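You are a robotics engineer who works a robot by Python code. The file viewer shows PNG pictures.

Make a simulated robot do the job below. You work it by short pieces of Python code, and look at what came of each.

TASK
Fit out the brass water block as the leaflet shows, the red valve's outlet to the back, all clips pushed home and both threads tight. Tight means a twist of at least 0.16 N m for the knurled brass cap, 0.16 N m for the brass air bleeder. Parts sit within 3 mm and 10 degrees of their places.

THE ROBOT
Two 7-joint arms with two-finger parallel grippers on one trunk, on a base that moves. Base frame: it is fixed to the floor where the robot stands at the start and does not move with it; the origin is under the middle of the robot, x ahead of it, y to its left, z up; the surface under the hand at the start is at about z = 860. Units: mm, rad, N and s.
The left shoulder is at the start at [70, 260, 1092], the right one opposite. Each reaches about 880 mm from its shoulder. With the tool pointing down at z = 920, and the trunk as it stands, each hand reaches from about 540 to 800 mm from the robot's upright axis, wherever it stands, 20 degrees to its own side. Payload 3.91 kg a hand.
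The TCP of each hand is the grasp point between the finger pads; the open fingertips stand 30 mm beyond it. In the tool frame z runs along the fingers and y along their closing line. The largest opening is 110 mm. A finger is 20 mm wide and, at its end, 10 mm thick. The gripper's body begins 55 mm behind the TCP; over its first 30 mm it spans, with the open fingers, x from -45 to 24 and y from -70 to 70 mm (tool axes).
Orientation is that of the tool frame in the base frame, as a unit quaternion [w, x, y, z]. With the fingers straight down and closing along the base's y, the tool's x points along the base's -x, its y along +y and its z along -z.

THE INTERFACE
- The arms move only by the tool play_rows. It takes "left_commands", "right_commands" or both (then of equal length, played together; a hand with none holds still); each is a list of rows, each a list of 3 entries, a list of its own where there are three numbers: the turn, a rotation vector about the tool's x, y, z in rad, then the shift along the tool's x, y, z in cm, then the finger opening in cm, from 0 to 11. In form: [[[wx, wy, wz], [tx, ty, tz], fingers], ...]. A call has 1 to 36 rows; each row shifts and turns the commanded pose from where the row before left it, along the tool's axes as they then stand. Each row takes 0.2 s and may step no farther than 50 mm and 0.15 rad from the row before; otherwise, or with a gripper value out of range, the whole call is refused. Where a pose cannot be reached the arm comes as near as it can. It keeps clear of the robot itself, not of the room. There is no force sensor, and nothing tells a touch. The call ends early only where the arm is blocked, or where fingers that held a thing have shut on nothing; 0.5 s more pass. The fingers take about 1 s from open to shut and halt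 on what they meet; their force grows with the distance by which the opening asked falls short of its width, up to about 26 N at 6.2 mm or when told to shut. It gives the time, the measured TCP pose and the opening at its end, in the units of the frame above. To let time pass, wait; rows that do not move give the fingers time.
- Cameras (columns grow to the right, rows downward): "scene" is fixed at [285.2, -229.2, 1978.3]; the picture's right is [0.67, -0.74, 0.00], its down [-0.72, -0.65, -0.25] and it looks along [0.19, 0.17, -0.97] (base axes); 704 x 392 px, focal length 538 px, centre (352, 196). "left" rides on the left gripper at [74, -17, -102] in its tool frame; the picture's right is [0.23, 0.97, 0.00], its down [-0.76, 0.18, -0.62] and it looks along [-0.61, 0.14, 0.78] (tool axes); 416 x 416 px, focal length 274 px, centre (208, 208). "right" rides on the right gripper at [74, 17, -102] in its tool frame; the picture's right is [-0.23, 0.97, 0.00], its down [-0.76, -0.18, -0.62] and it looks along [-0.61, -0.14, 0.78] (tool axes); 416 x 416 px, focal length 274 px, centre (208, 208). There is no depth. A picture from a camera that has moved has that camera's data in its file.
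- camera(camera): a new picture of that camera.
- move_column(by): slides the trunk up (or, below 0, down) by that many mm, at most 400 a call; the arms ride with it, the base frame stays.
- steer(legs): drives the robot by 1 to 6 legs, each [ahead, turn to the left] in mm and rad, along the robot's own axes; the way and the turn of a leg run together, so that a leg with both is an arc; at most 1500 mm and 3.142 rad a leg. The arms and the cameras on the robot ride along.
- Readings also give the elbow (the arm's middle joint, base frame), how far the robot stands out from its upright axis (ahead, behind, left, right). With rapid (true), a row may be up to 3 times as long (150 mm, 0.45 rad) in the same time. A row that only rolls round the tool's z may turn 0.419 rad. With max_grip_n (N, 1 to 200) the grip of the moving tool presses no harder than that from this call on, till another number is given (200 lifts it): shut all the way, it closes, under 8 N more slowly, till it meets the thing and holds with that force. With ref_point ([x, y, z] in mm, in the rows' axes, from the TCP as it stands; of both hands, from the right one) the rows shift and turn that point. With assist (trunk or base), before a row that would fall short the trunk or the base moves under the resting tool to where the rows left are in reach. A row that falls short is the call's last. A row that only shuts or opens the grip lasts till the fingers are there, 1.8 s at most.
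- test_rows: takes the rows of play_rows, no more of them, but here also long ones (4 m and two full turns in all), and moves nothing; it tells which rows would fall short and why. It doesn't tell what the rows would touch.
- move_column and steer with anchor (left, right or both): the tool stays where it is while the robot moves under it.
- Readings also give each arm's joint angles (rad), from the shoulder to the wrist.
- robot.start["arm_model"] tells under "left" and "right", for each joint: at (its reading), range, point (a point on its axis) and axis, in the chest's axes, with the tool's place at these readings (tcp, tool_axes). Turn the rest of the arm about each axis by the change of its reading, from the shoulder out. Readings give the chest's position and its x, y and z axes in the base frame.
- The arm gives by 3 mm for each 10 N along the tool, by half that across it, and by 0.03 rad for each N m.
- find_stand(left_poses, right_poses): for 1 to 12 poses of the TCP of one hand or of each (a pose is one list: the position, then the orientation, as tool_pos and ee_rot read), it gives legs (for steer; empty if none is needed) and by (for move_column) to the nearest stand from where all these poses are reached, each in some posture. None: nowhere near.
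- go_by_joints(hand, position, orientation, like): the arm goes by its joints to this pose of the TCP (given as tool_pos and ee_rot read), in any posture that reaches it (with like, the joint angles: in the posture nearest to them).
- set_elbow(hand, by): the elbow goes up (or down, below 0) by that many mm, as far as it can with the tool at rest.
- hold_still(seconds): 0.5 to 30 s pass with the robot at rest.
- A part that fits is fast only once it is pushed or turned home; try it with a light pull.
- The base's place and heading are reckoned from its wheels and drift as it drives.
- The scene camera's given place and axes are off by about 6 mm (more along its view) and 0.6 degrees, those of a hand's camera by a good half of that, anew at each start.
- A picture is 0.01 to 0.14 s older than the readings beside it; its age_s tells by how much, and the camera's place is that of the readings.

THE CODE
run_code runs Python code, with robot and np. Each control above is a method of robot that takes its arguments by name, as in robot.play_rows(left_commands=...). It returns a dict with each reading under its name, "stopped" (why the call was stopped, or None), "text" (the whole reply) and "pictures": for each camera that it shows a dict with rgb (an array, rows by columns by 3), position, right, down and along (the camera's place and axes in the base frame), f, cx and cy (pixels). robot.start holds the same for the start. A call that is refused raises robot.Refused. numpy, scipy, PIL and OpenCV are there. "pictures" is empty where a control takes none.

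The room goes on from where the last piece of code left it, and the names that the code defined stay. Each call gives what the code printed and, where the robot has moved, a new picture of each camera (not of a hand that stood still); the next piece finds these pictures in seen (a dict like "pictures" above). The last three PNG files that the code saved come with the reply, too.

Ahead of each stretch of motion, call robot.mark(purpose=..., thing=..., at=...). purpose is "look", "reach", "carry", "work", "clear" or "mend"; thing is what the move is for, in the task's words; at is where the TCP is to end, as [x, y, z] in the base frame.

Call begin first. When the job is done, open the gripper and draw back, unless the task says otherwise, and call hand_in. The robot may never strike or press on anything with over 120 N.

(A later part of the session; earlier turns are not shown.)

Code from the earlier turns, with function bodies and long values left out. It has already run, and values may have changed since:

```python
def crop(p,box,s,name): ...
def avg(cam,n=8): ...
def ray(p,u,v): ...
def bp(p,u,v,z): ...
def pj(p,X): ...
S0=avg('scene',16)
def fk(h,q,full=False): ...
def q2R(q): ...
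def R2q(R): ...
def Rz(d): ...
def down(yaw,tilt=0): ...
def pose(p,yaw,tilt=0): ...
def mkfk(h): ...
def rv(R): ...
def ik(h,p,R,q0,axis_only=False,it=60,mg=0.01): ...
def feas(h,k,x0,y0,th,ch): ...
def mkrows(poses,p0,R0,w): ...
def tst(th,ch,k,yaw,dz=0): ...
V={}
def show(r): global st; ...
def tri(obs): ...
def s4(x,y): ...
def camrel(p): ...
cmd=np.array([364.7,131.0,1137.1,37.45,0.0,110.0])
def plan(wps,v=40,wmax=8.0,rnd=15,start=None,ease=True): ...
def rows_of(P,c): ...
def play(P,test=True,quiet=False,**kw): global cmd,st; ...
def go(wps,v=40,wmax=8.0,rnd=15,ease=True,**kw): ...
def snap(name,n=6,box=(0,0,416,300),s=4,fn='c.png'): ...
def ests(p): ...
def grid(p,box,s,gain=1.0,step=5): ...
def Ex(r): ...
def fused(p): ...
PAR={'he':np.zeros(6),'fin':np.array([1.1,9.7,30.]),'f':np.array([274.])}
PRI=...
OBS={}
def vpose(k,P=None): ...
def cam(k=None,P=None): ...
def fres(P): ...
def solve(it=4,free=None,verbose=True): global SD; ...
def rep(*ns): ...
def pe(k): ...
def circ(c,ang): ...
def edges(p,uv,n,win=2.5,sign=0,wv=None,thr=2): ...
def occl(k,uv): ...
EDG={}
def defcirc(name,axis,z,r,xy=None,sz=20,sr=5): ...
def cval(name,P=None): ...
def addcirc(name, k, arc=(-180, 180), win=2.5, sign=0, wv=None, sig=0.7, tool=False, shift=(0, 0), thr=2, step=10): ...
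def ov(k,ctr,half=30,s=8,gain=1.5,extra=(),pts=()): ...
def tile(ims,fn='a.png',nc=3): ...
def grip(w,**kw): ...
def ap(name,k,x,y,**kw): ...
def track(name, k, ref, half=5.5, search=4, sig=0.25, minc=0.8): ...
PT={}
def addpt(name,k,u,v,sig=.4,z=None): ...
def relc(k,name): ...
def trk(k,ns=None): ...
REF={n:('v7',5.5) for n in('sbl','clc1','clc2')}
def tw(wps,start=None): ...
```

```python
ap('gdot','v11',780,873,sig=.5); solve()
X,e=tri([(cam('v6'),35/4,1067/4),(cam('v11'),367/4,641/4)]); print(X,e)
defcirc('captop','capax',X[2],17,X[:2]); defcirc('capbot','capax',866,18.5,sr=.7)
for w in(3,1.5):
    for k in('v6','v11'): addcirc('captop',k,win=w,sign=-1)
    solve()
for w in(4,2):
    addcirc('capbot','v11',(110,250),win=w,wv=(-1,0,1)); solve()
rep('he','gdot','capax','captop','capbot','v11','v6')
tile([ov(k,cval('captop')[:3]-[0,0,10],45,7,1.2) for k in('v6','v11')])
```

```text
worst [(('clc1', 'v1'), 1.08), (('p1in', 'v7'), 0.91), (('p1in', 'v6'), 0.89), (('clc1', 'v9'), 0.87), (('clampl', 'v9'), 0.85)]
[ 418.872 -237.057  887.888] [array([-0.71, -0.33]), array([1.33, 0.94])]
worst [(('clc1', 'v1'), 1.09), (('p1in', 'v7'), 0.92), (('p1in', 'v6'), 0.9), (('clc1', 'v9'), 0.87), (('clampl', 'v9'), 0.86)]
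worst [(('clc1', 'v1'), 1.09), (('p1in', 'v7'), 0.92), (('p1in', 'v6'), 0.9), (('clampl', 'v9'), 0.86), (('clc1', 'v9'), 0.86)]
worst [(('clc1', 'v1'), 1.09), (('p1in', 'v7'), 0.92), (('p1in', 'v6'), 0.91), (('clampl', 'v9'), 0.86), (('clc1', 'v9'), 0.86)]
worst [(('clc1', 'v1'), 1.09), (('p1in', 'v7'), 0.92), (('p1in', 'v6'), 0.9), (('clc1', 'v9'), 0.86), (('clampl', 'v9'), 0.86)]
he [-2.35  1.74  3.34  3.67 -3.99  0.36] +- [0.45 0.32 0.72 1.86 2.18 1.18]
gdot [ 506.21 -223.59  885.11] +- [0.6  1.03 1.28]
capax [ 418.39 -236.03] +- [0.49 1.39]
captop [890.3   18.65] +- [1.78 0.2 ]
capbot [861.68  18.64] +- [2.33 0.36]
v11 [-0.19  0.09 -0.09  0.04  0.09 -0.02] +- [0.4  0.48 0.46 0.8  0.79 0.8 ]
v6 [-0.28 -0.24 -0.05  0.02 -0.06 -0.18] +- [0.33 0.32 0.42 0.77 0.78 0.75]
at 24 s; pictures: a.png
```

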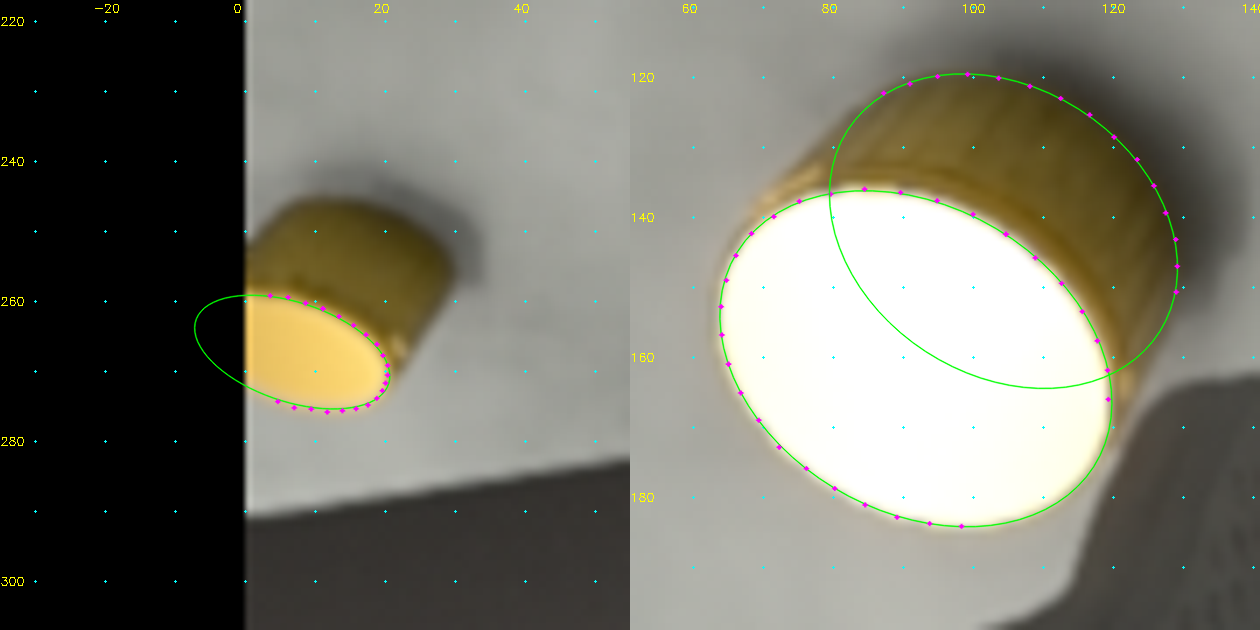

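```python
go([(445,-205,942),(419,-235.6,930,-30,0,60)],v=30)
snap('v12')
for w in(4,1.5):
    addcirc('captop','v12',win=w,sign=-1); solve()
addcirc('capbot','v12',(110,250),win=2.5,wv=(-1,0,1)); solve()
rep('he','capax','captop','capbot','v12')
def intool(k,X):
    t,R=vpose(k); return R.T@(np.array(X[:3])-t)
print(vpose('v12')[0]-cmd[:3],intool('v12',cval('captop')))
tile([ov(k,cval('captop')[:3]-[0,0,10],55,6,1.2) for k in('v11','v12')])
```

```text
t 25.5 stopped None pos [419.8, -237.5, 928.8] yaw -29.80 z [-0.001 -0.002 -1.   ] w 59.1
   q [1.51, 1.56, -2.255, 2.482, -1.059, -0.567, -2.766] chest [0.2, 0.8, 1318.3] base [-1.6, -0.2, 0.656]
   cmd [ 419.  -235.6  930.   -30.     0.    60. ] meas-cmd [ 0.8 -1.9 -1.2] rot(mrad) [-1.9  0.5  3.6] w 59.1
worst [(('captop', 'v12'), 1.85), (('clc1', 'v1'), 1.09), (('sbl', 'v1'), 0.99), (('p1in', 'v6'), 0.93), (('p1in', 'v7'), 0.92)]
worst [(('clc1', 'v1'), 1.08), (('sbl', 'v1'), 0.97), (('p1in', 'v6'), 0.93), (('p1in', 'v7'), 0.92), (('clampl', 'v9'), 0.88)]
worst [(('clc1', 'v1'), 1.08), (('sbl', 'v1'), 1.02), (('p1in', 'v6'), 0.94), (('p1in', 'v7'), 0.92), (('captop', 'v12'), 0.89)]
he [-2.81  1.73  3.27  3.4  -1.15  1.03] +- [0.44 0.3  0.72 1.71 2.01 1.13]
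capax [ 417.72 -236.94] +- [0.42 0.7 ]
captop [888.68  18.92] +- [1.22 0.14]
capbot [859.77  18.59] +- [1.53 0.24]
v12 [ 0.81 -0.22  0.26  0.08  0.13  0.  ] +- [0.38 0.43 0.44 0.8  0.8  0.8 ]
[ 0.894 -1.145 -0.545] [ 1.828 -1.191 40.778]
at 25 s; pictures: scene, right, c.png, a.png
```

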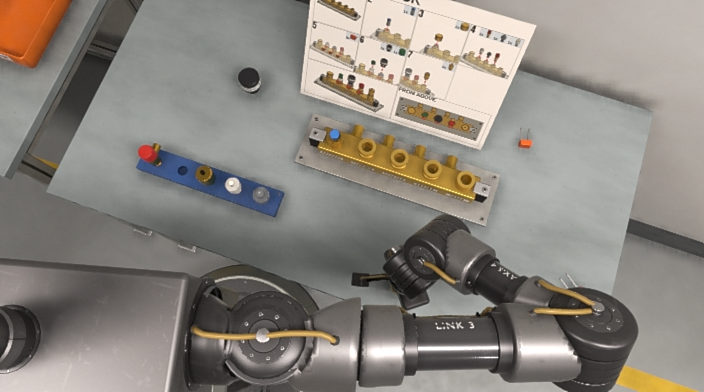

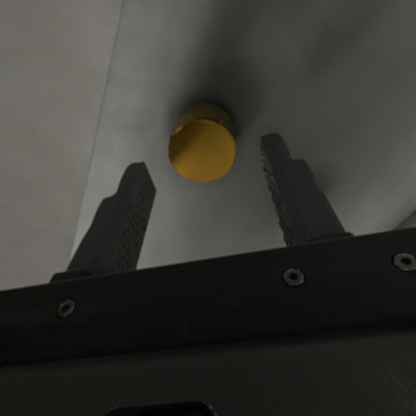

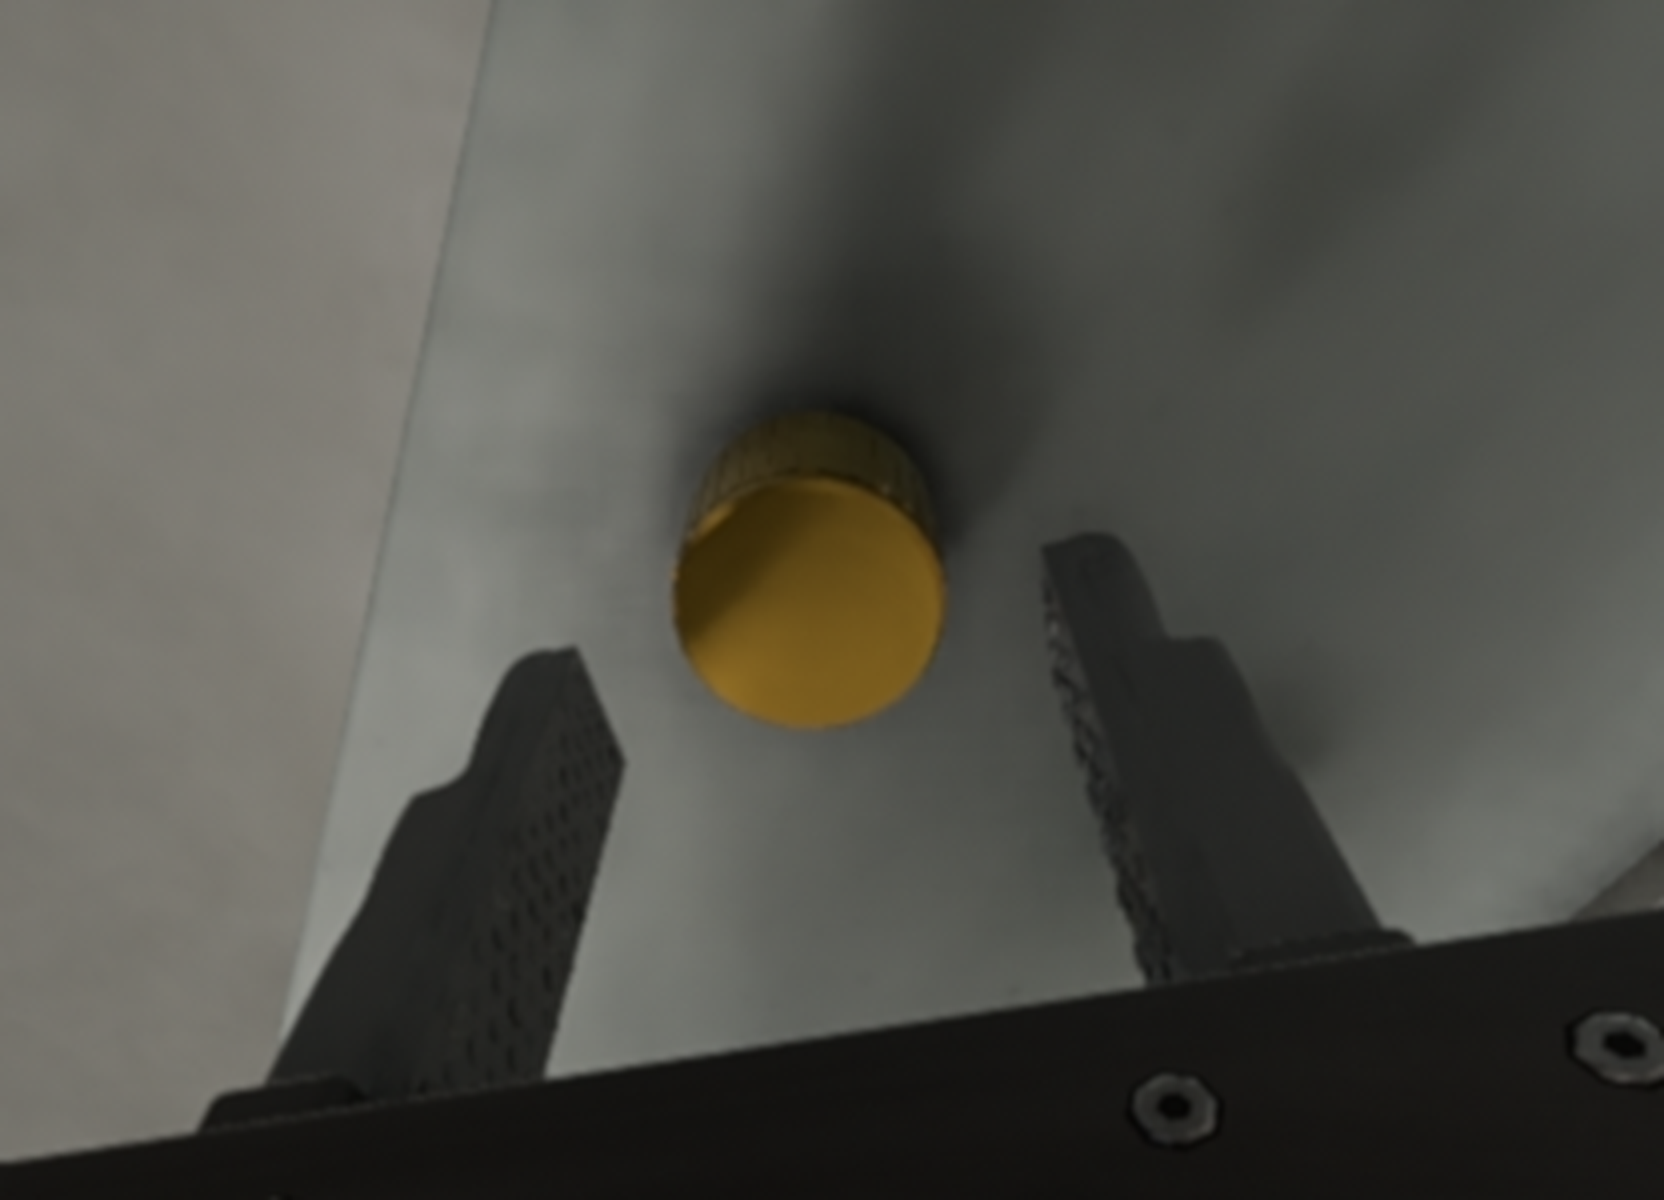

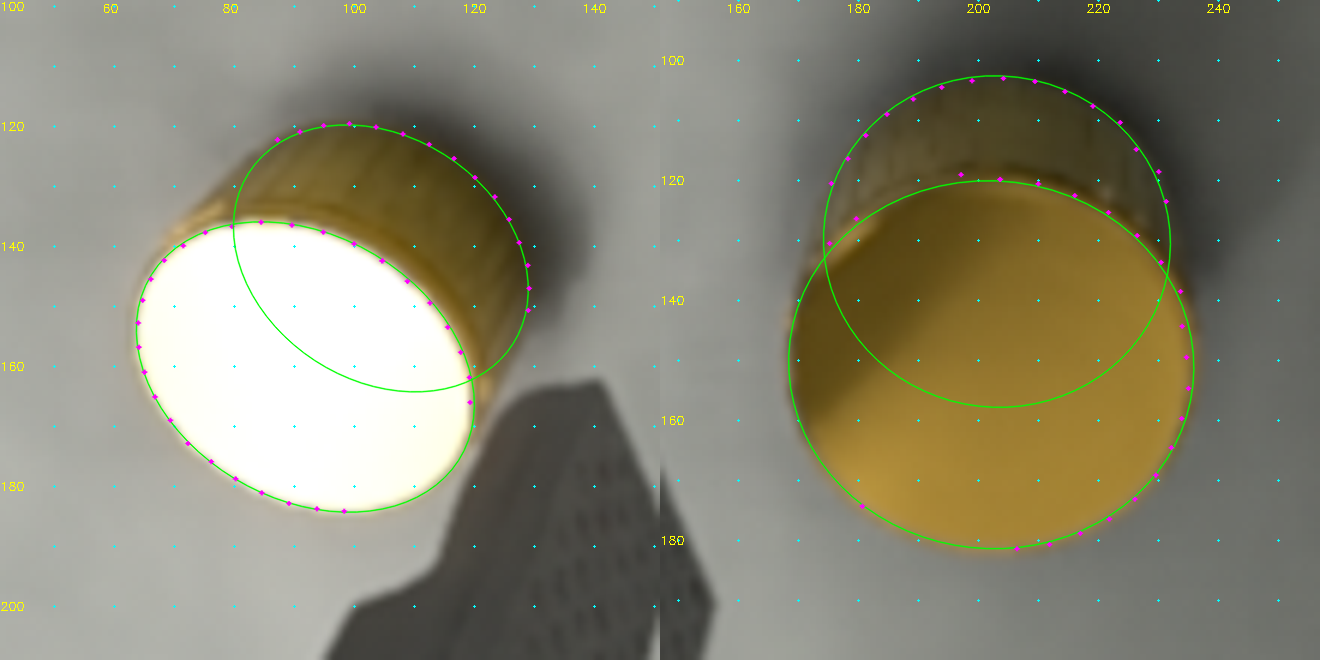

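```python
go([(417.0,-235.7,900,-30,0,50)],v=20)
snap('v13')
def drop(name,k): OBS.pop((name,k),None); EDG.pop((name,k),None)
drop('captop','v12'); drop('capbot','v12'); drop('captop','v6')
defcirc('caprim','capax',887.5,19.3)
OBS['capdz']=(['captop','caprim'],lambda P:np.array([(P['captop'][0]-P['caprim'][0]-1.0)/.6]))
for w in(4,1.5):
    for k in('v12','v13'): addcirc('caprim',k,(-95,95),win=w,wv=(-1,0,1),step=7)
    solve()
rep('he','capax','captop','caprim','capbot','v11','v12','v13')
print(vpose('v13')[0]-cmd[:3],intool('v13',cval('captop')))
tile([ov(k,cval('captop')[:3]-[0,0,10],55,6,1.8) for k in('v12','v13')])
```

```text
t 26.7 stopped None pos [417.7, -236.8, 898.5] yaw -29.77 z [ 0.    -0.006 -1.   ] w 51.6
   q [1.407, 1.501, -2.311, 2.398, -0.876, -0.627, -2.868] chest [0.4, 1.0, 1318.3] base [-1.7, -0.2, 0.656]
   cmd [ 417.  -235.7  900.   -30.     0.    50. ] meas-cmd [ 0.7 -1.1 -1.5] rot(mrad) [-6.3 -0.4  4.1] w 51.6
worst [(('clc1', 'v1'), 1.08), (('p1in', 'v7'), 0.91), (('p1in', 'v6'), 0.89), (('clc1', 'v9'), 0.86), (('clampl', 'v9'), 0.86)]
worst [(('clc1', 'v1'), 1.08), (('p1in', 'v7'), 0.91), (('p1in', 'v6'), 0.89), (('clc1', 'v9'), 0.86), (('clampl', 'v9'), 0.86)]
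he [-2.34  1.75  3.38  3.67 -4.26  0.6 ] +- [0.46 0.32 0.72 1.86 2.22 1.26]
capax [ 418.44 -237.48] +- [0.55 0.77]
captop [888.13  18.86] +- [1.5  0.18]
caprim [886.99  19.04] +- [1.53 0.25]
capbot [859.05  18.81] +- [1.96 0.35]
v11 [-0.27  0.15 -0.19  0.08  0.09 -0.05] +- [0.42 0.44 0.45 0.8  0.8  0.8 ]
v12 [ 0.55  0.19  0.07  0.02 -0.07  0.  ] +- [0.35 0.38 0.44 0.8  0.8  0.8 ]
v13 [-0.36 -0.26  0.03  0.    0.01 -0.  ] +- [0.4  0.37 0.43 0.8  0.8  0.8 ]
[ 0.203 -1.006 -1.834] [-1.439 -0.016 10.041]
at 27 s; pictures: scene, right, c.png, a.png
```

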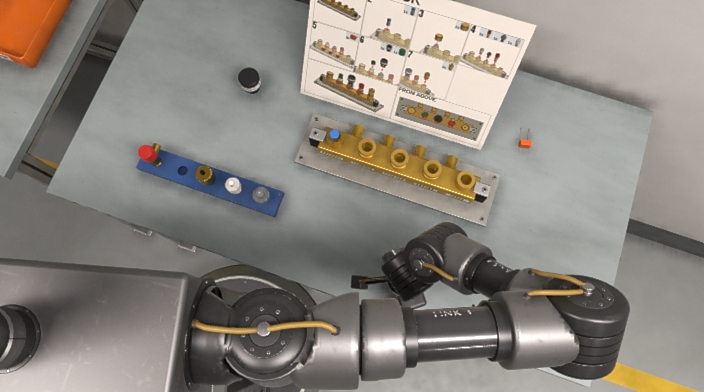

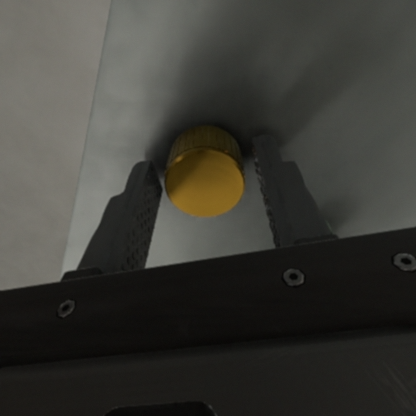

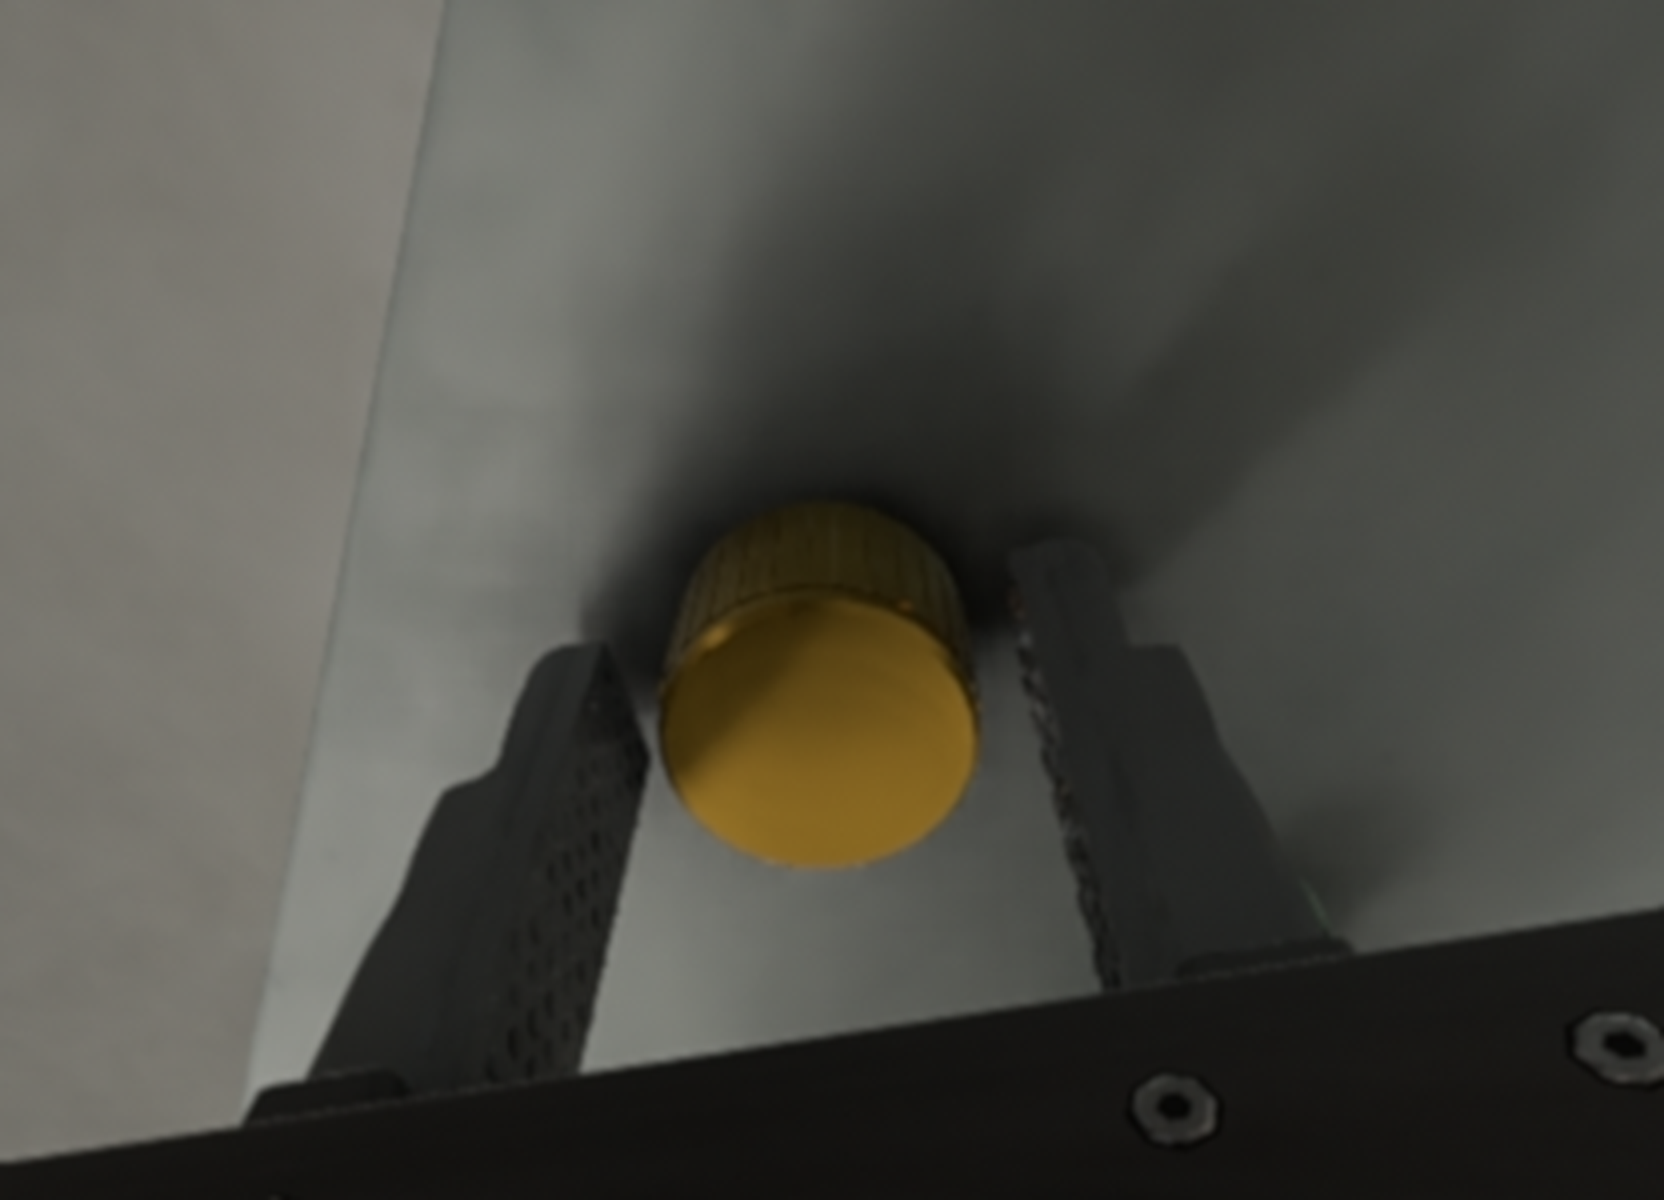

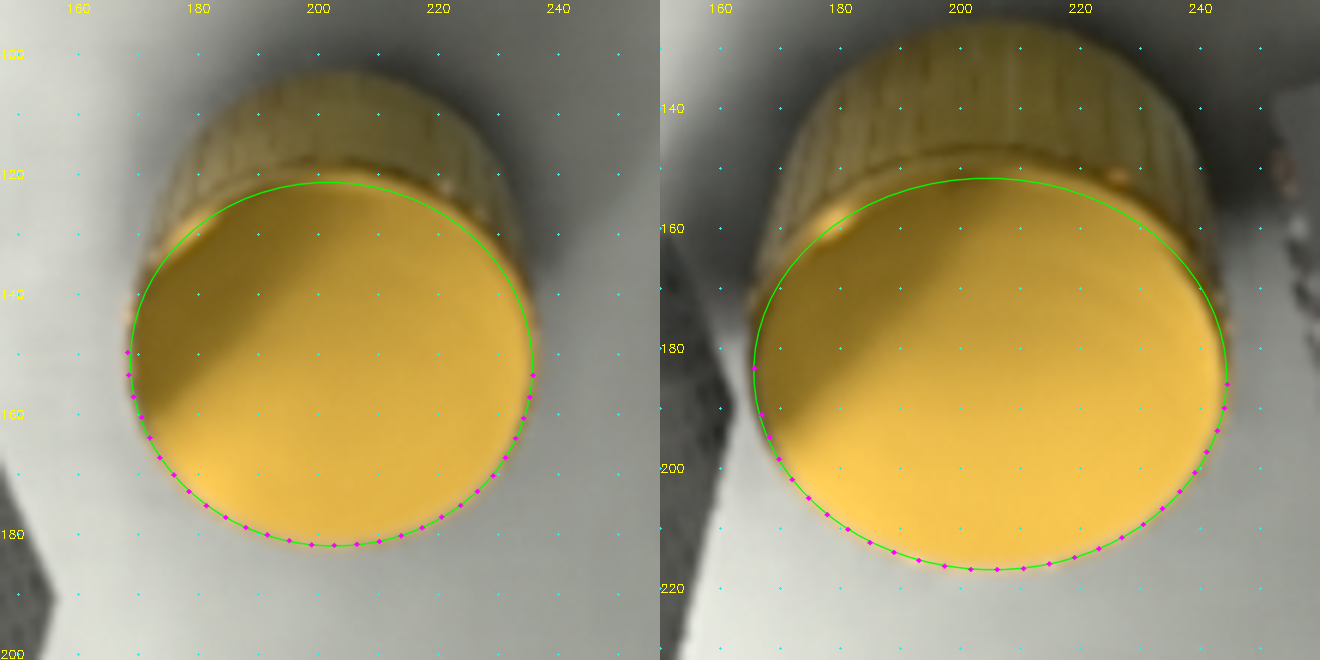

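```python
c=cmd.copy(); c[:3]+=[1.0,-.55,0.5]; c2=c.copy(); c2[5]=0
play([c,c2],max_grip_n=18)
snap('v14',fn=None)
assert 34<st['right_width']<42
robot.mark(purpose='carry',thing='knurled brass cap',at=[549,62,975])
go([(420,-233,925,-30),(462,-165,955,-30),(490,-60,1005,-22),(548.5,62.5,1035,3)],rnd=10)
snap('v15'); trk('v15'); solve()
rep('he','P1','p1in')
tile([grid(V[k],(150,110,260,230),5,1.6,10) for k in('v13','v14','v15')])
```

```text
t 28.2 stopped None pos [418.7, -236.2, 899.6] yaw -29.77 z [ 0.    -0.006 -1.   ] w 38.4
   q [1.408, 1.504, -2.307, 2.4, -0.88, -0.623, -2.868] chest [0.3, 1.1, 1318.3] base [-1.7, -0.2, 0.656]
   cmd [ 418.   -236.25  900.5   -30.      0.      0.  ] meas-cmd [ 0.7   0.05 -0.9 ] rot(mrad) [-6.3 -0.4  4.1] w 38.4
t 30.9 stopped None pos [549.3, 64.0, 1035.1] yaw 2.98 z [ 0.002 -0.002 -1.   ] w 38.4
   q [1.81, 0.696, -2.021, 2.002, -1.23, 0.044, -2.836] chest [0.4, 1.3, 1318.0] base [-1.7, -0.2, 0.656]
   cmd [ 548.5   62.5 1035.     3.     0.     0. ] meas-cmd [0.8 1.5 0.1] rot(mrad) [-1.9 -2.1 -0.4] w 38.4
[('sbl', [0.8, 0.2], 0.96), ('clc1', [0.63, -0.33], 0.98), ('clc2', [0.76, -0.65], 0.99), ('clampl', [0.51, 0.06], 0.98)]
worst [(('clc1', 'v1'), 1.31), (('clc2', 'v15'), 1.02), (('sbl', 'v1'), 1.0), (('clampl', 'v1'), 0.93), (('p1in', 'v7'), 0.92)]
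he [-2.42  1.71  3.29  3.32 -3.52  0.61] +- [0.45 0.32 0.72 1.81 2.15 1.24]
P1 [549.56  61.66] +- [0.47 0.42]
p1in [943.56  10.86] +- [1.28 0.09]
at 31 s; pictures: scene, right, c.png, a.png
```

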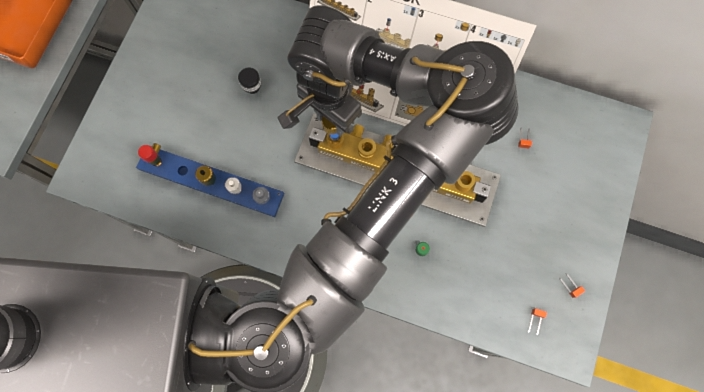

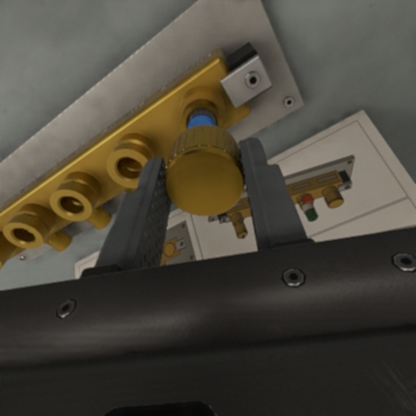

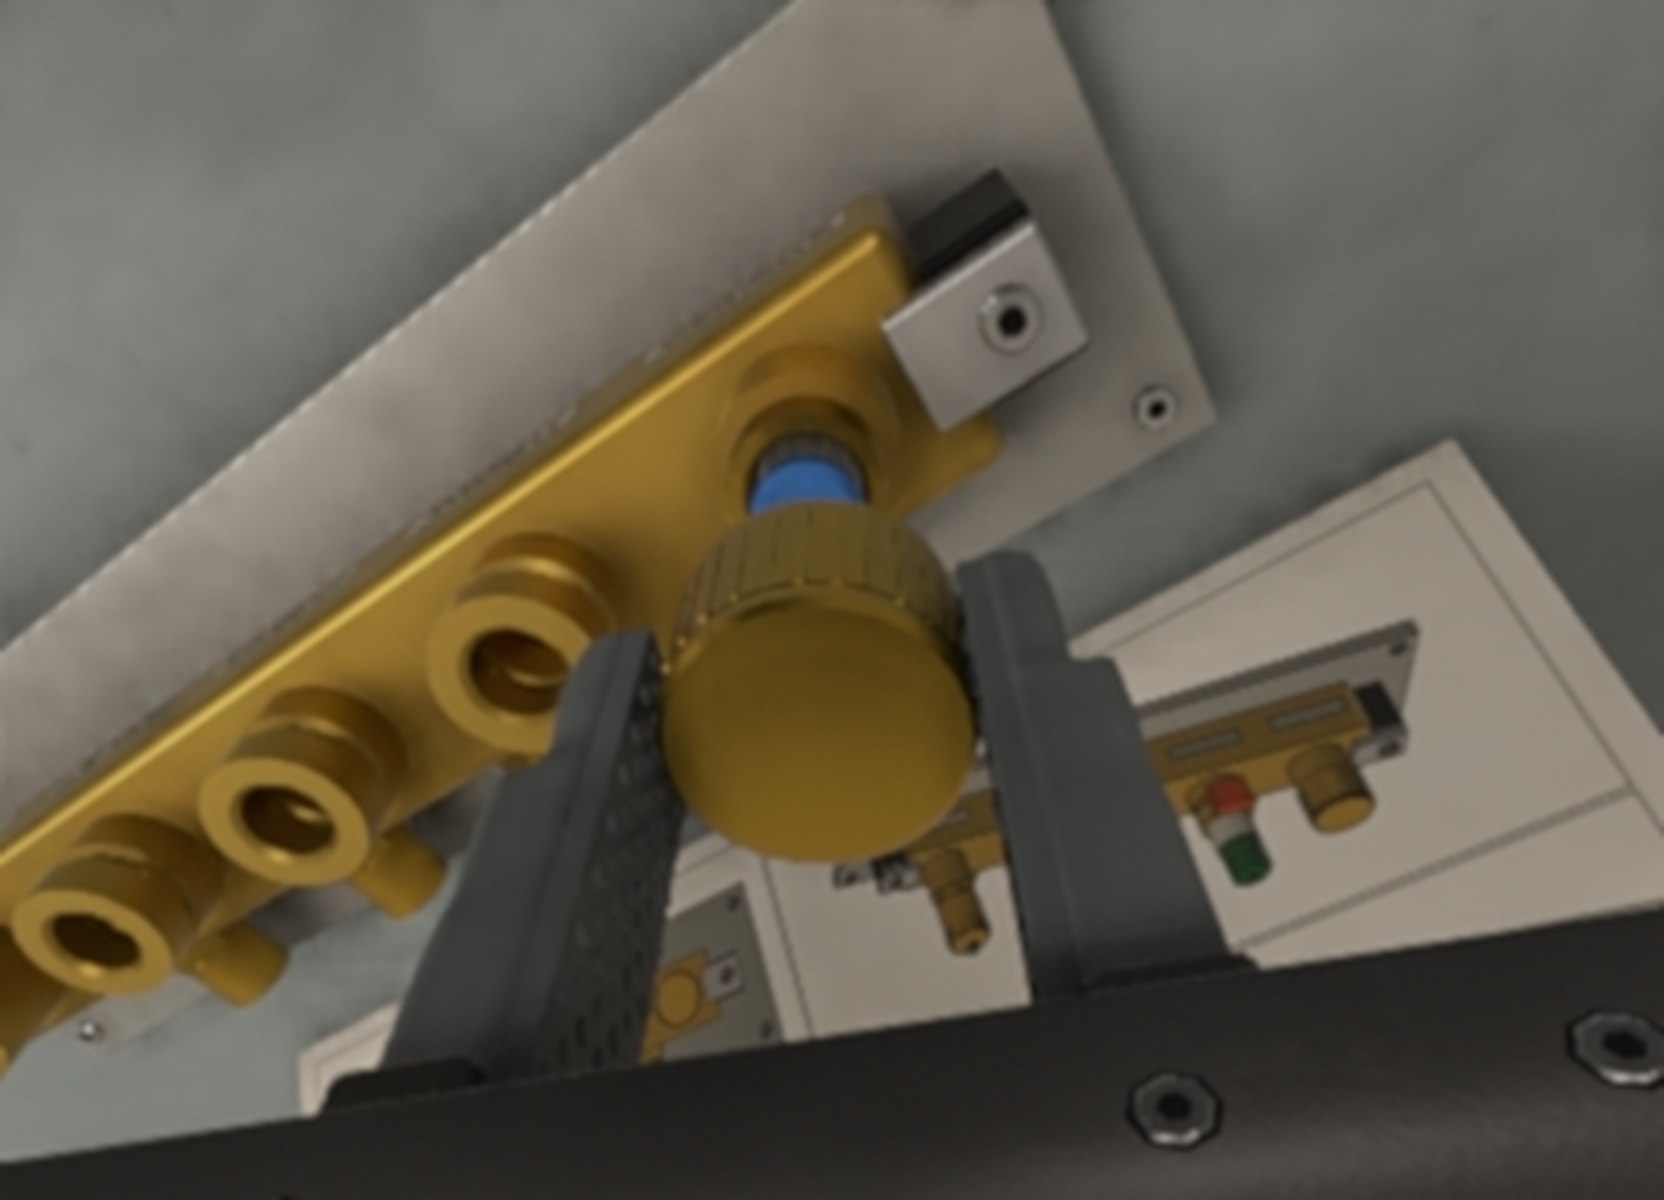

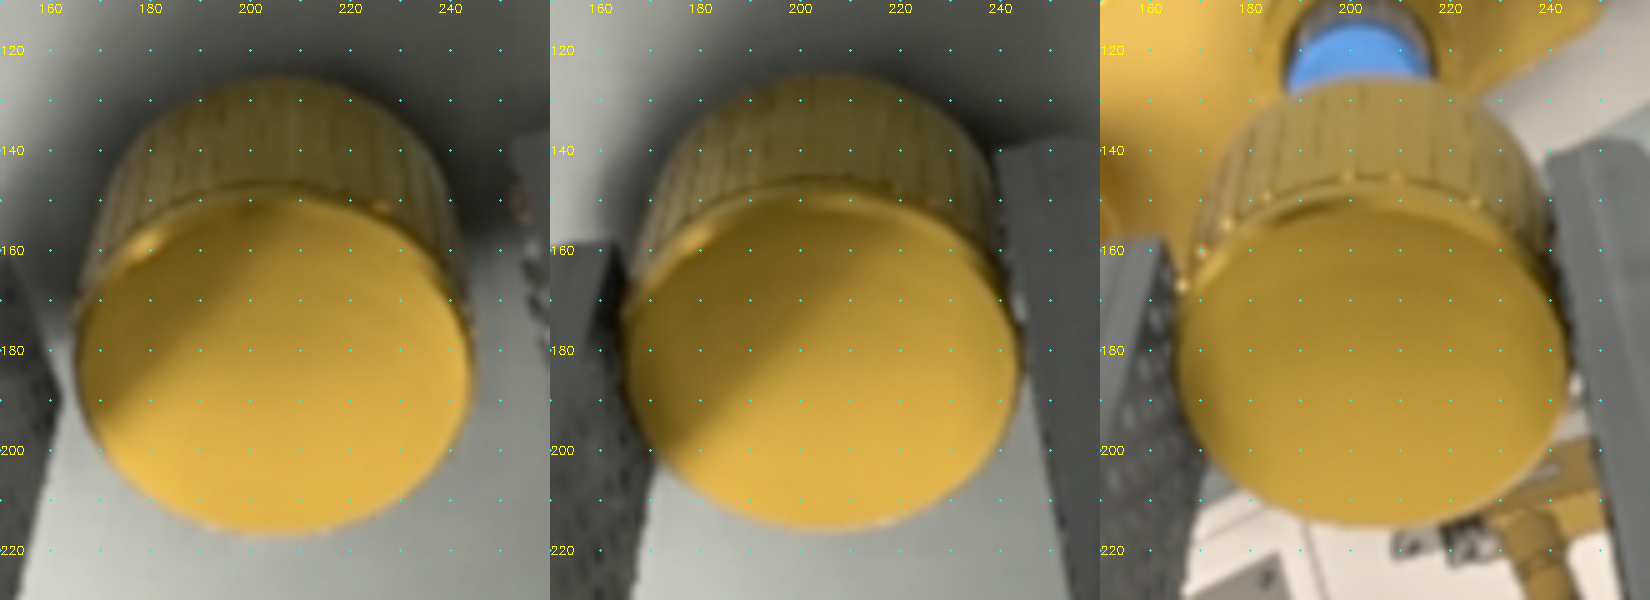

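```python
for i,(x,y) in {2:(521,675),3:(284,821),4:(92,938)}.items():
    X=bp(cam('v15'),x/4,y/4,943); print(X); defcirc(f'pout@{i}',f'P{i}',943,18,X[:2]); defcirc(f'pin@{i}',f'P{i}',943,11)
def port(i,k,w=2,inner=True):
    addcirc(f'pout@{i}',k,win=w,sign=-1,thr=4)
    if inner: addcirc(f'pin@{i}',k,(110,250),win=w,sign=1,thr=4)
OBS['pz']=(['pout','pin'],lambda P:np.array([(P['pout'][0]-P['pin'][0])/.2]))
for w in(3,2,1.5):
    for i,k in[(2,'v15'),(3,'v15'),(4,'v15'),(2,'v10'),(3,'v10'),(2,'v1'),(3,'v1')]: port(i,k,w)
    solve()
addcirc('p1in','v15',(100,260),win=1.5,sign=1); solve()
defcirc('ch_rim','ch_ax',12,19.04,[-.4,0],sz=1.2,sr=.25); PRI['ch_ax']=(np.array([-.4,0]),np.array([1,1.]))
for w in(3,1.5):
    addcirc('ch_rim','v14',(-85,85),win=w,wv=(-1,0,1),step=7,tool=True); solve()
rep('he','P1','p1in','P2','P3','P4','pout','pin','ch_ax','ch_rim','v15')
D=np.diff([PAR[f'P{i}'] for i in(1,2,3,4)],axis=0); print(np.linalg.norm(D,axis=1),np.degrees(np.arctan2(D[:,1],D[:,0])))
print(vpose('v15')[0]-cmd[:3],relc('v15','ch_rim')-cval('p1in')[:3])
tile([ov(k,cval(f'pout@{i}')[:3],30,7,1.3) for i,k in[(2,'v15'),(3,'v15'),(4,'v15'),(2,'v10'),(3,'v10'),(2,'v1')]]+[ov('v15',cval('p1in')[:3],30,7,1.3)],nc=4)
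```

```text
[575.884  -2.703 943.   ]
[602.198 -67.752 943.   ]
[ 627.689 -131.483  943.   ]
worst [(('clampl', 'v1'), 1.35), (('sbl', 'v1'), 1.28), (('pout@4', 'v15'), 1.11), (('clc2', 'v15'), 1.08), (('pout@2', 'v1'), 0.98)]
worst [(('clampl', 'v1'), 1.36), (('sbl', 'v1'), 1.3), (('clc2', 'v15'), 1.09), (('clc1', 'v1'), 0.98), (('pin@3', 'v10'), 0.95)]
worst [(('clampl', 'v1'), 1.36), (('sbl', 'v1'), 1.31), (('clc2', 'v15'), 1.08), (('clc1', 'v1'), 0.97), (('clc1', 'v9'), 0.94)]
worst [(('clampl', 'v1'), 1.59), (('clc2', 'v15'), 1.38), (('sbl', 'v1'), 1.28), (('sbl', 'v15'), 1.02), (('clc1', 'v9'), 1.0)]
worst [(('clampl', 'v1'), 1.61), (('clc2', 'v15'), 1.38), (('sbl', 'v1'), 1.28), (('sbl', 'v15'), 1.02), (('clc1', 'v9'), 1.01)]
worst [(('clampl', 'v1'), 1.62), (('clc2', 'v15'), 1.38), (('sbl', 'v1'), 1.28), (('sbl', 'v15'), 1.02), (('clc1', 'v9'), 1.01)]
he [-2.63  1.62  3.35  2.79 -2.21  0.62] +- [0.43 0.29 0.68 1.63 1.97 1.21]
P1 [549.78  61.33] +- [0.41 0.36]
p1in [942.38  10.97] +- [1.06 0.09]
P2 [576.82  -3.52] +- [0.52 0.52]
P3 [603.54 -68.05] +- [0.62 0.77]
P4 [ 630.48 -132.6 ] +- [0.75 1.09]
pout [942.82  18.15] +- [1.03 0.1 ]
pin [942.88  11.01] +- [1.05 0.16]
ch_ax [-0.97 -0.06] +- [0.69 0.21]
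ch_rim [11.59 19.  ] +- [0.87 0.22]
v15 [-0.14  0.23 -0.22 -0.25  0.34  0.32] +- [0.25 0.26 0.33 0.76 0.78 0.73]
[70.26  69.844 69.944] [-67.37  -67.511 -67.346]
[-0.133  1.748 -0.119] [-0.427  2.88  80.91 ]
at 31 s; pictures: a.png
```

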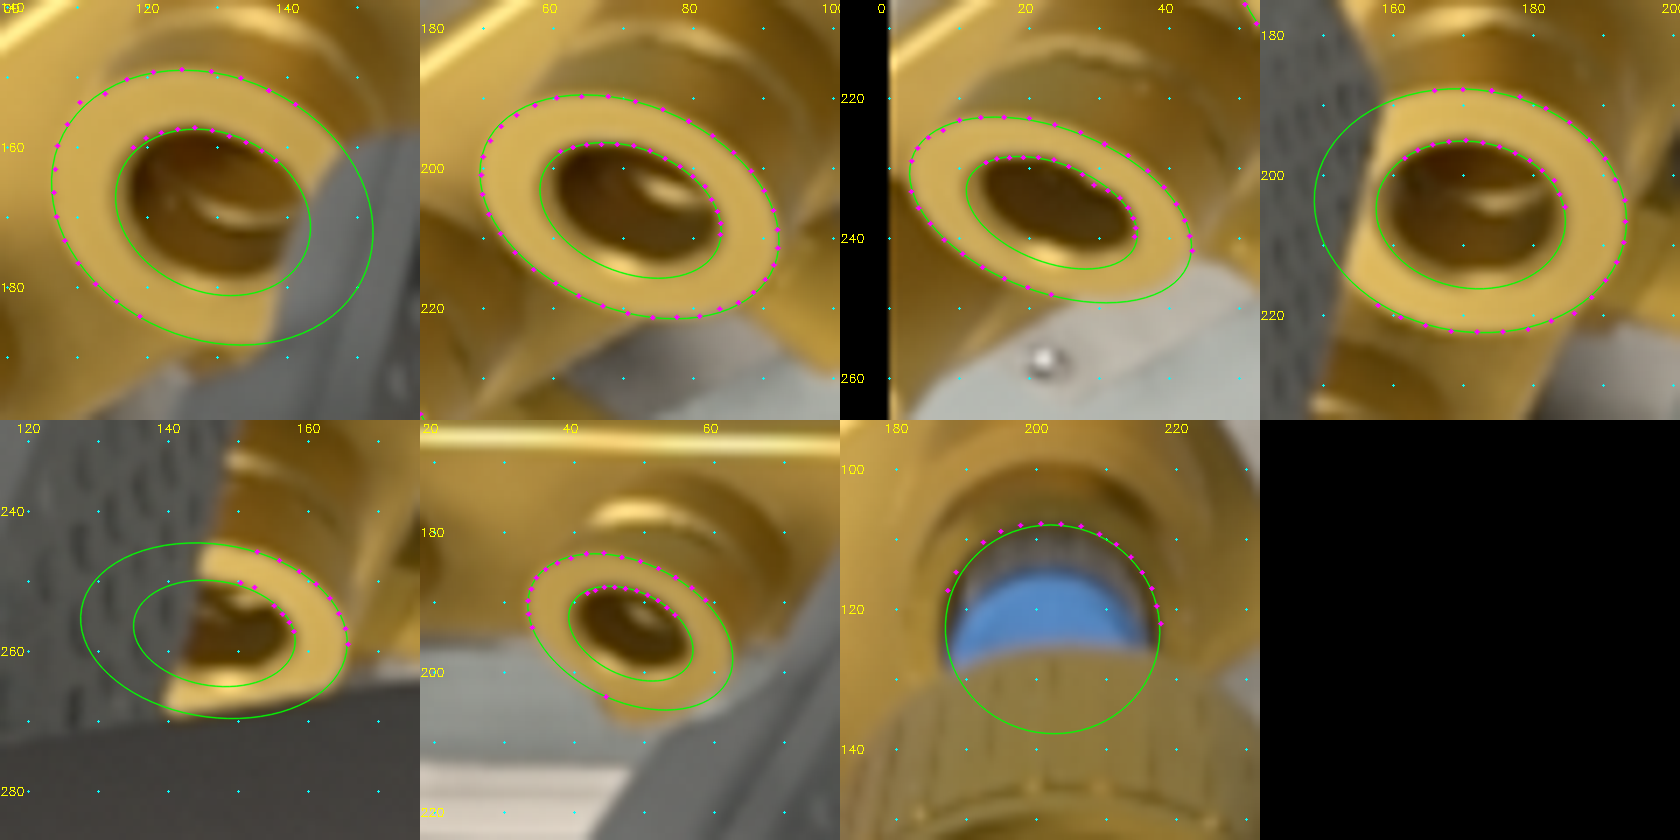

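```python
def lineres(P):
    X=np.array([P[f'P{i}'] for i in(1,2,3,4)]); D=np.diff(X,axis=0); return np.r_[(np.linalg.norm(D,axis=1)-70)/.15,np.diff(D,axis=0).ravel()/.1]
OBS['line']=([f'P{i}' for i in(1,2,3,4)],lineres)
for (n,k),uv in list(PT.items()):
    if n in('clc1','clc2'): addpt(n,k,*uv,sig=.5)
def trk(k,ns=None):
    out=[]
    for n,(ref,half) in REF.items():
        if (ns is None or n in ns) and ref!=k:
            r=track(n,k,ref,half,sig=.5 if n.startswith('clc') else .3)
            if r: out.append(r)
    print(out)
go([(548.6,60.3,986,3)],v=18)
snap('v16'); trk('v16'); solve(2)
for i in(2,3): port(i,'v16',1.5)
solve(2)
rep('P1','ch_ax')
print(vpose('v16')[0]-cmd[:3],relc('v16','ch_rim')-cval('p1in')[:3])
```

```text
t 32.3 stopped None pos [549.6, 59.9, 985.0] yaw 2.86 z [ 0.002 -0.002 -1.   ] w 38.4
   q [1.7, 0.691, -2.047, 1.951, -1.171, -0.052, -2.88] chest [0.5, 1.3, 1318.0] base [-1.7, -0.2, 0.656]
   cmd [548.6  60.3 986.    3.    0.    0. ] meas-cmd [ 1.  -0.4 -1. ] rot(mrad) [-1.9 -2.1 -2.4] w 38.4
[('sbl', [0.72, 0.07], 0.89), ('clc1', [0.59, -0.18], 0.97), ('clampl', [0.53, -0.18], 0.99)]
worst [(('clampl', 'v1'), 1.44), (('sbl', 'v1'), 1.27), (('p1in', 'v6'), 1.0), (('sbl', 'v15'), 0.97), (('sbl', 'v6'), 0.96)]
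worst [(('clampl', 'v1'), 1.54), (('sbl', 'v1'), 1.34), (('sbl', 'v6'), 1.01), (('p1in', 'v6'), 1.01), (('sbl', 'v15'), 0.92)]
P1 [549.92  61.15] +- [0.36 0.29]
ch_ax [-0.97 -0.05] +- [0.69 0.21]
[ 0.311  0.183 -1.229] [-0.013 -0.7   31.036]
at 32 s; pictures: scene, right, c.png
```

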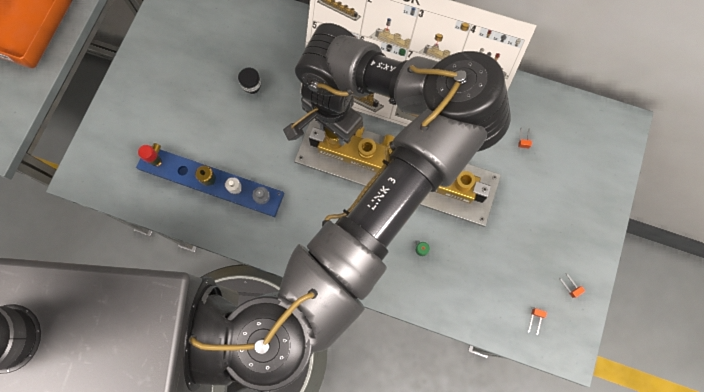

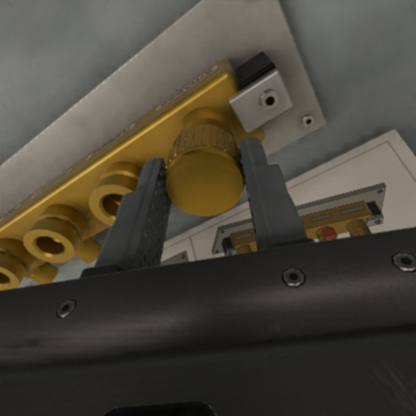

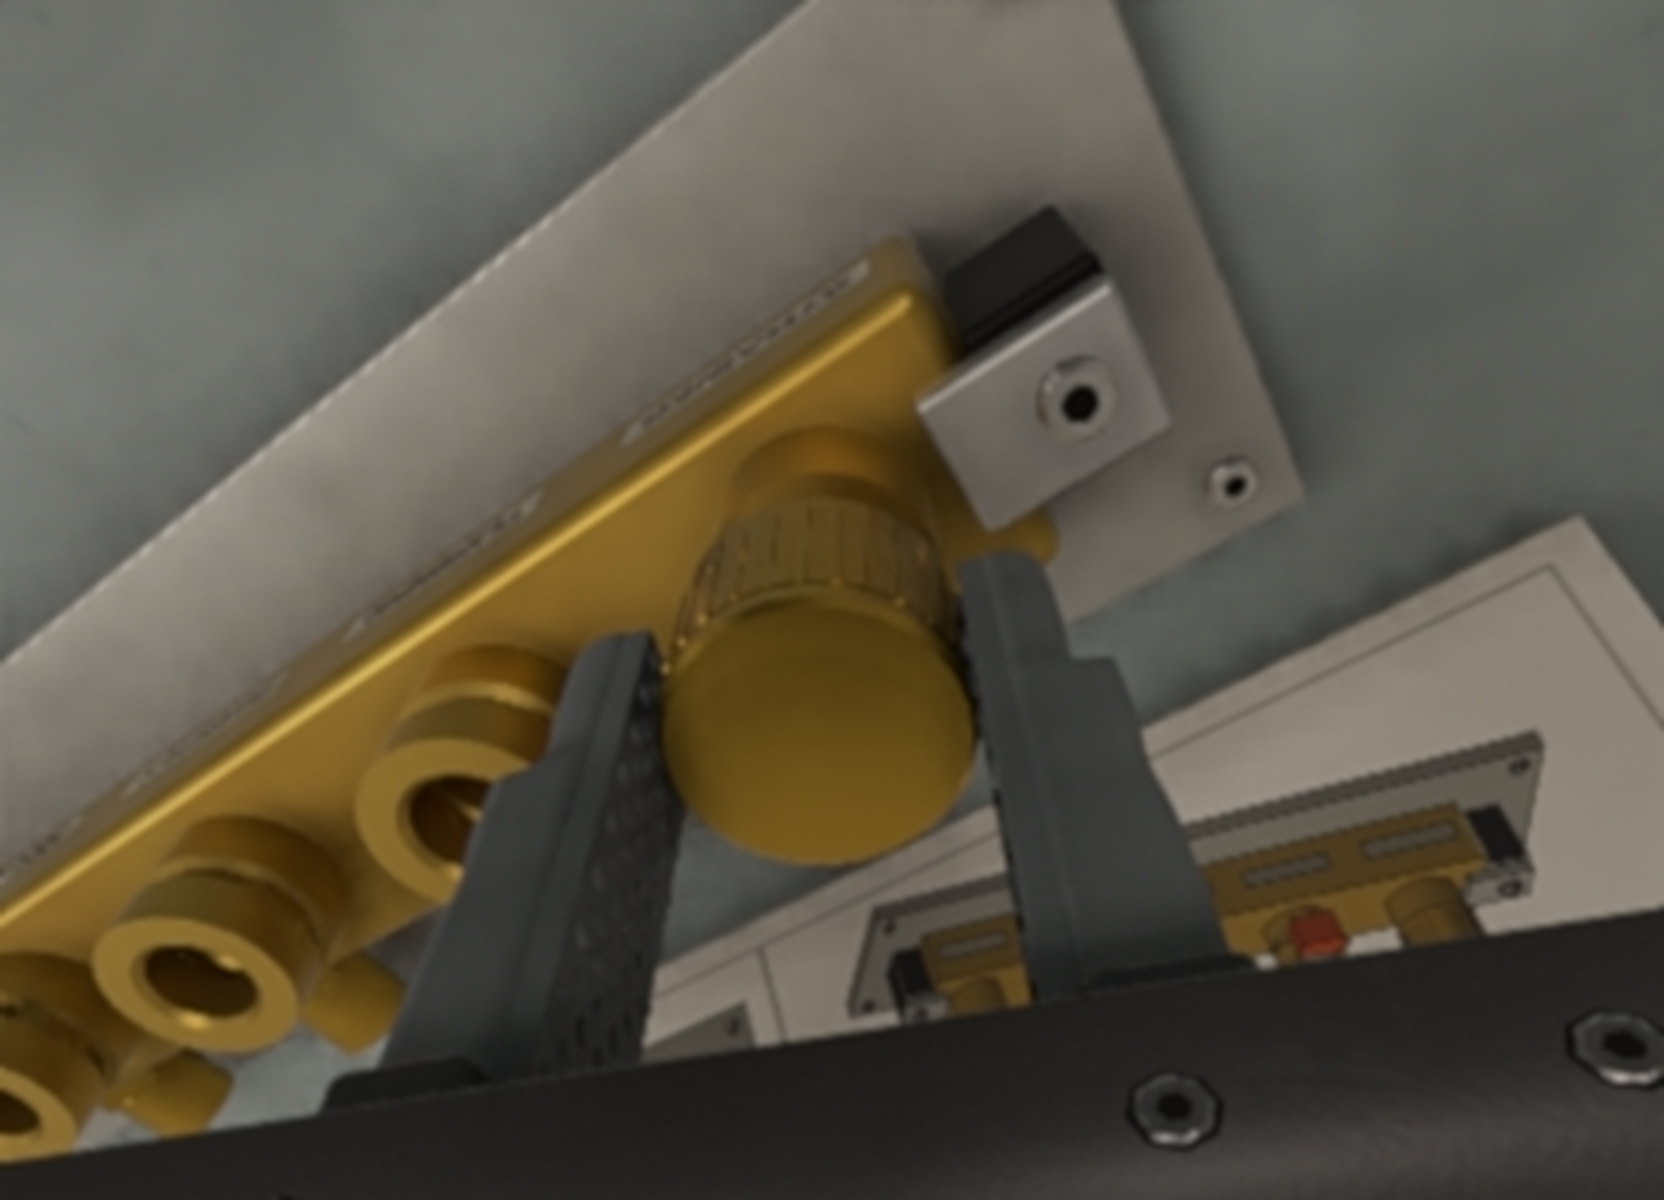

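```python
for n,k in[('clampl','v1'),('sbl','v1'),('sbl','v6'),('clc1','v1'),('clc2','v1')]:
    ns,fn=OBS[(n,k)]; OBS[(n,k)]=(ns,(lambda f:lambda P:f(P)/2)(fn))
solve(2); rep('he','f','P1','p1in','pout','sbl','clampl','v16')
TB=Rz(-22.6)
for ob in ([('v15',1412,622),('v16',1538,733),('v7',1597,155),('v6',1390,772)],[('v15',1452,440),('v16',1582,516),('v6',1360,606)],[('v15',1628,790),('v6',1610,866)]):
    X,e=tri([(cam(k),x/4,y/4) for k,x,y in ob]); print(TB@X,e)
print(TB@cval('p1in')[:3])
C=cval('p1in'); A=np.arange(90,270,5)
tile([ov('v8',C[:3]-[0,0,10],30,10,1.6,extra=[circ([C[0],C[1],C[2]-d,r],A-30) for d,r in((11,14.2),(11,18),(28,18))]),ov('v10',C[:3]-[0,0,10],30,10,1.6,extra=[circ([C[0],C[1],C[2]-d,r],A-30) for d,r in((11,14.2),(11,18),(28,18))])])
print(tw([(None,None,972),(None,None,970,-330)]))
```

```text
worst [(('p1in', 'v6'), 1.0), (('clampl', 'v1'), 0.96), (('p1in', 'v7'), 0.92), (('sbl', 'v1'), 0.87), (('clc2', 'v15'), 0.79)]
he [-2.71  1.68  3.38  3.09 -1.9   0.89] +- [0.42 0.26 0.68 1.42 1.98 1.12]
f [273.93] +- [0.46]
P1 [549.97  61.12] +- [0.36 0.29]
p1in [941.97  11.  ] +- [0.97 0.08]
pout [942.93  18.15] +- [0.81 0.06]
sbl [569.81 137.4  875.28] +- [0.52 0.38 1.49]
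clampl [532.77 101.46 921.32] +- [0.35 0.26 1.13]
v16 [-0.28  0.25 -0.32  0.14  0.17 -0.03] +- [0.23 0.25 0.29 0.75 0.78 0.7 ]
[647.426 -61.975 900.479] [array([ 0.33, -0.3 ]), array([-0.24,  0.39]), array([-0.66,  0.16]), array([0.29, 0.01])]
[628.362 -34.126 866.767] [array([ 0.28, -0.33]), array([-0.46,  0.13]), array([0.16, 0.12])]
[676.662 -43.871 946.329] [array([-0.51, -0.71]), array([0.7 , 0.47])]
[ 531.223 -154.923  941.972]
every row is in reach
at 32 s; pictures: scene, a.png
```

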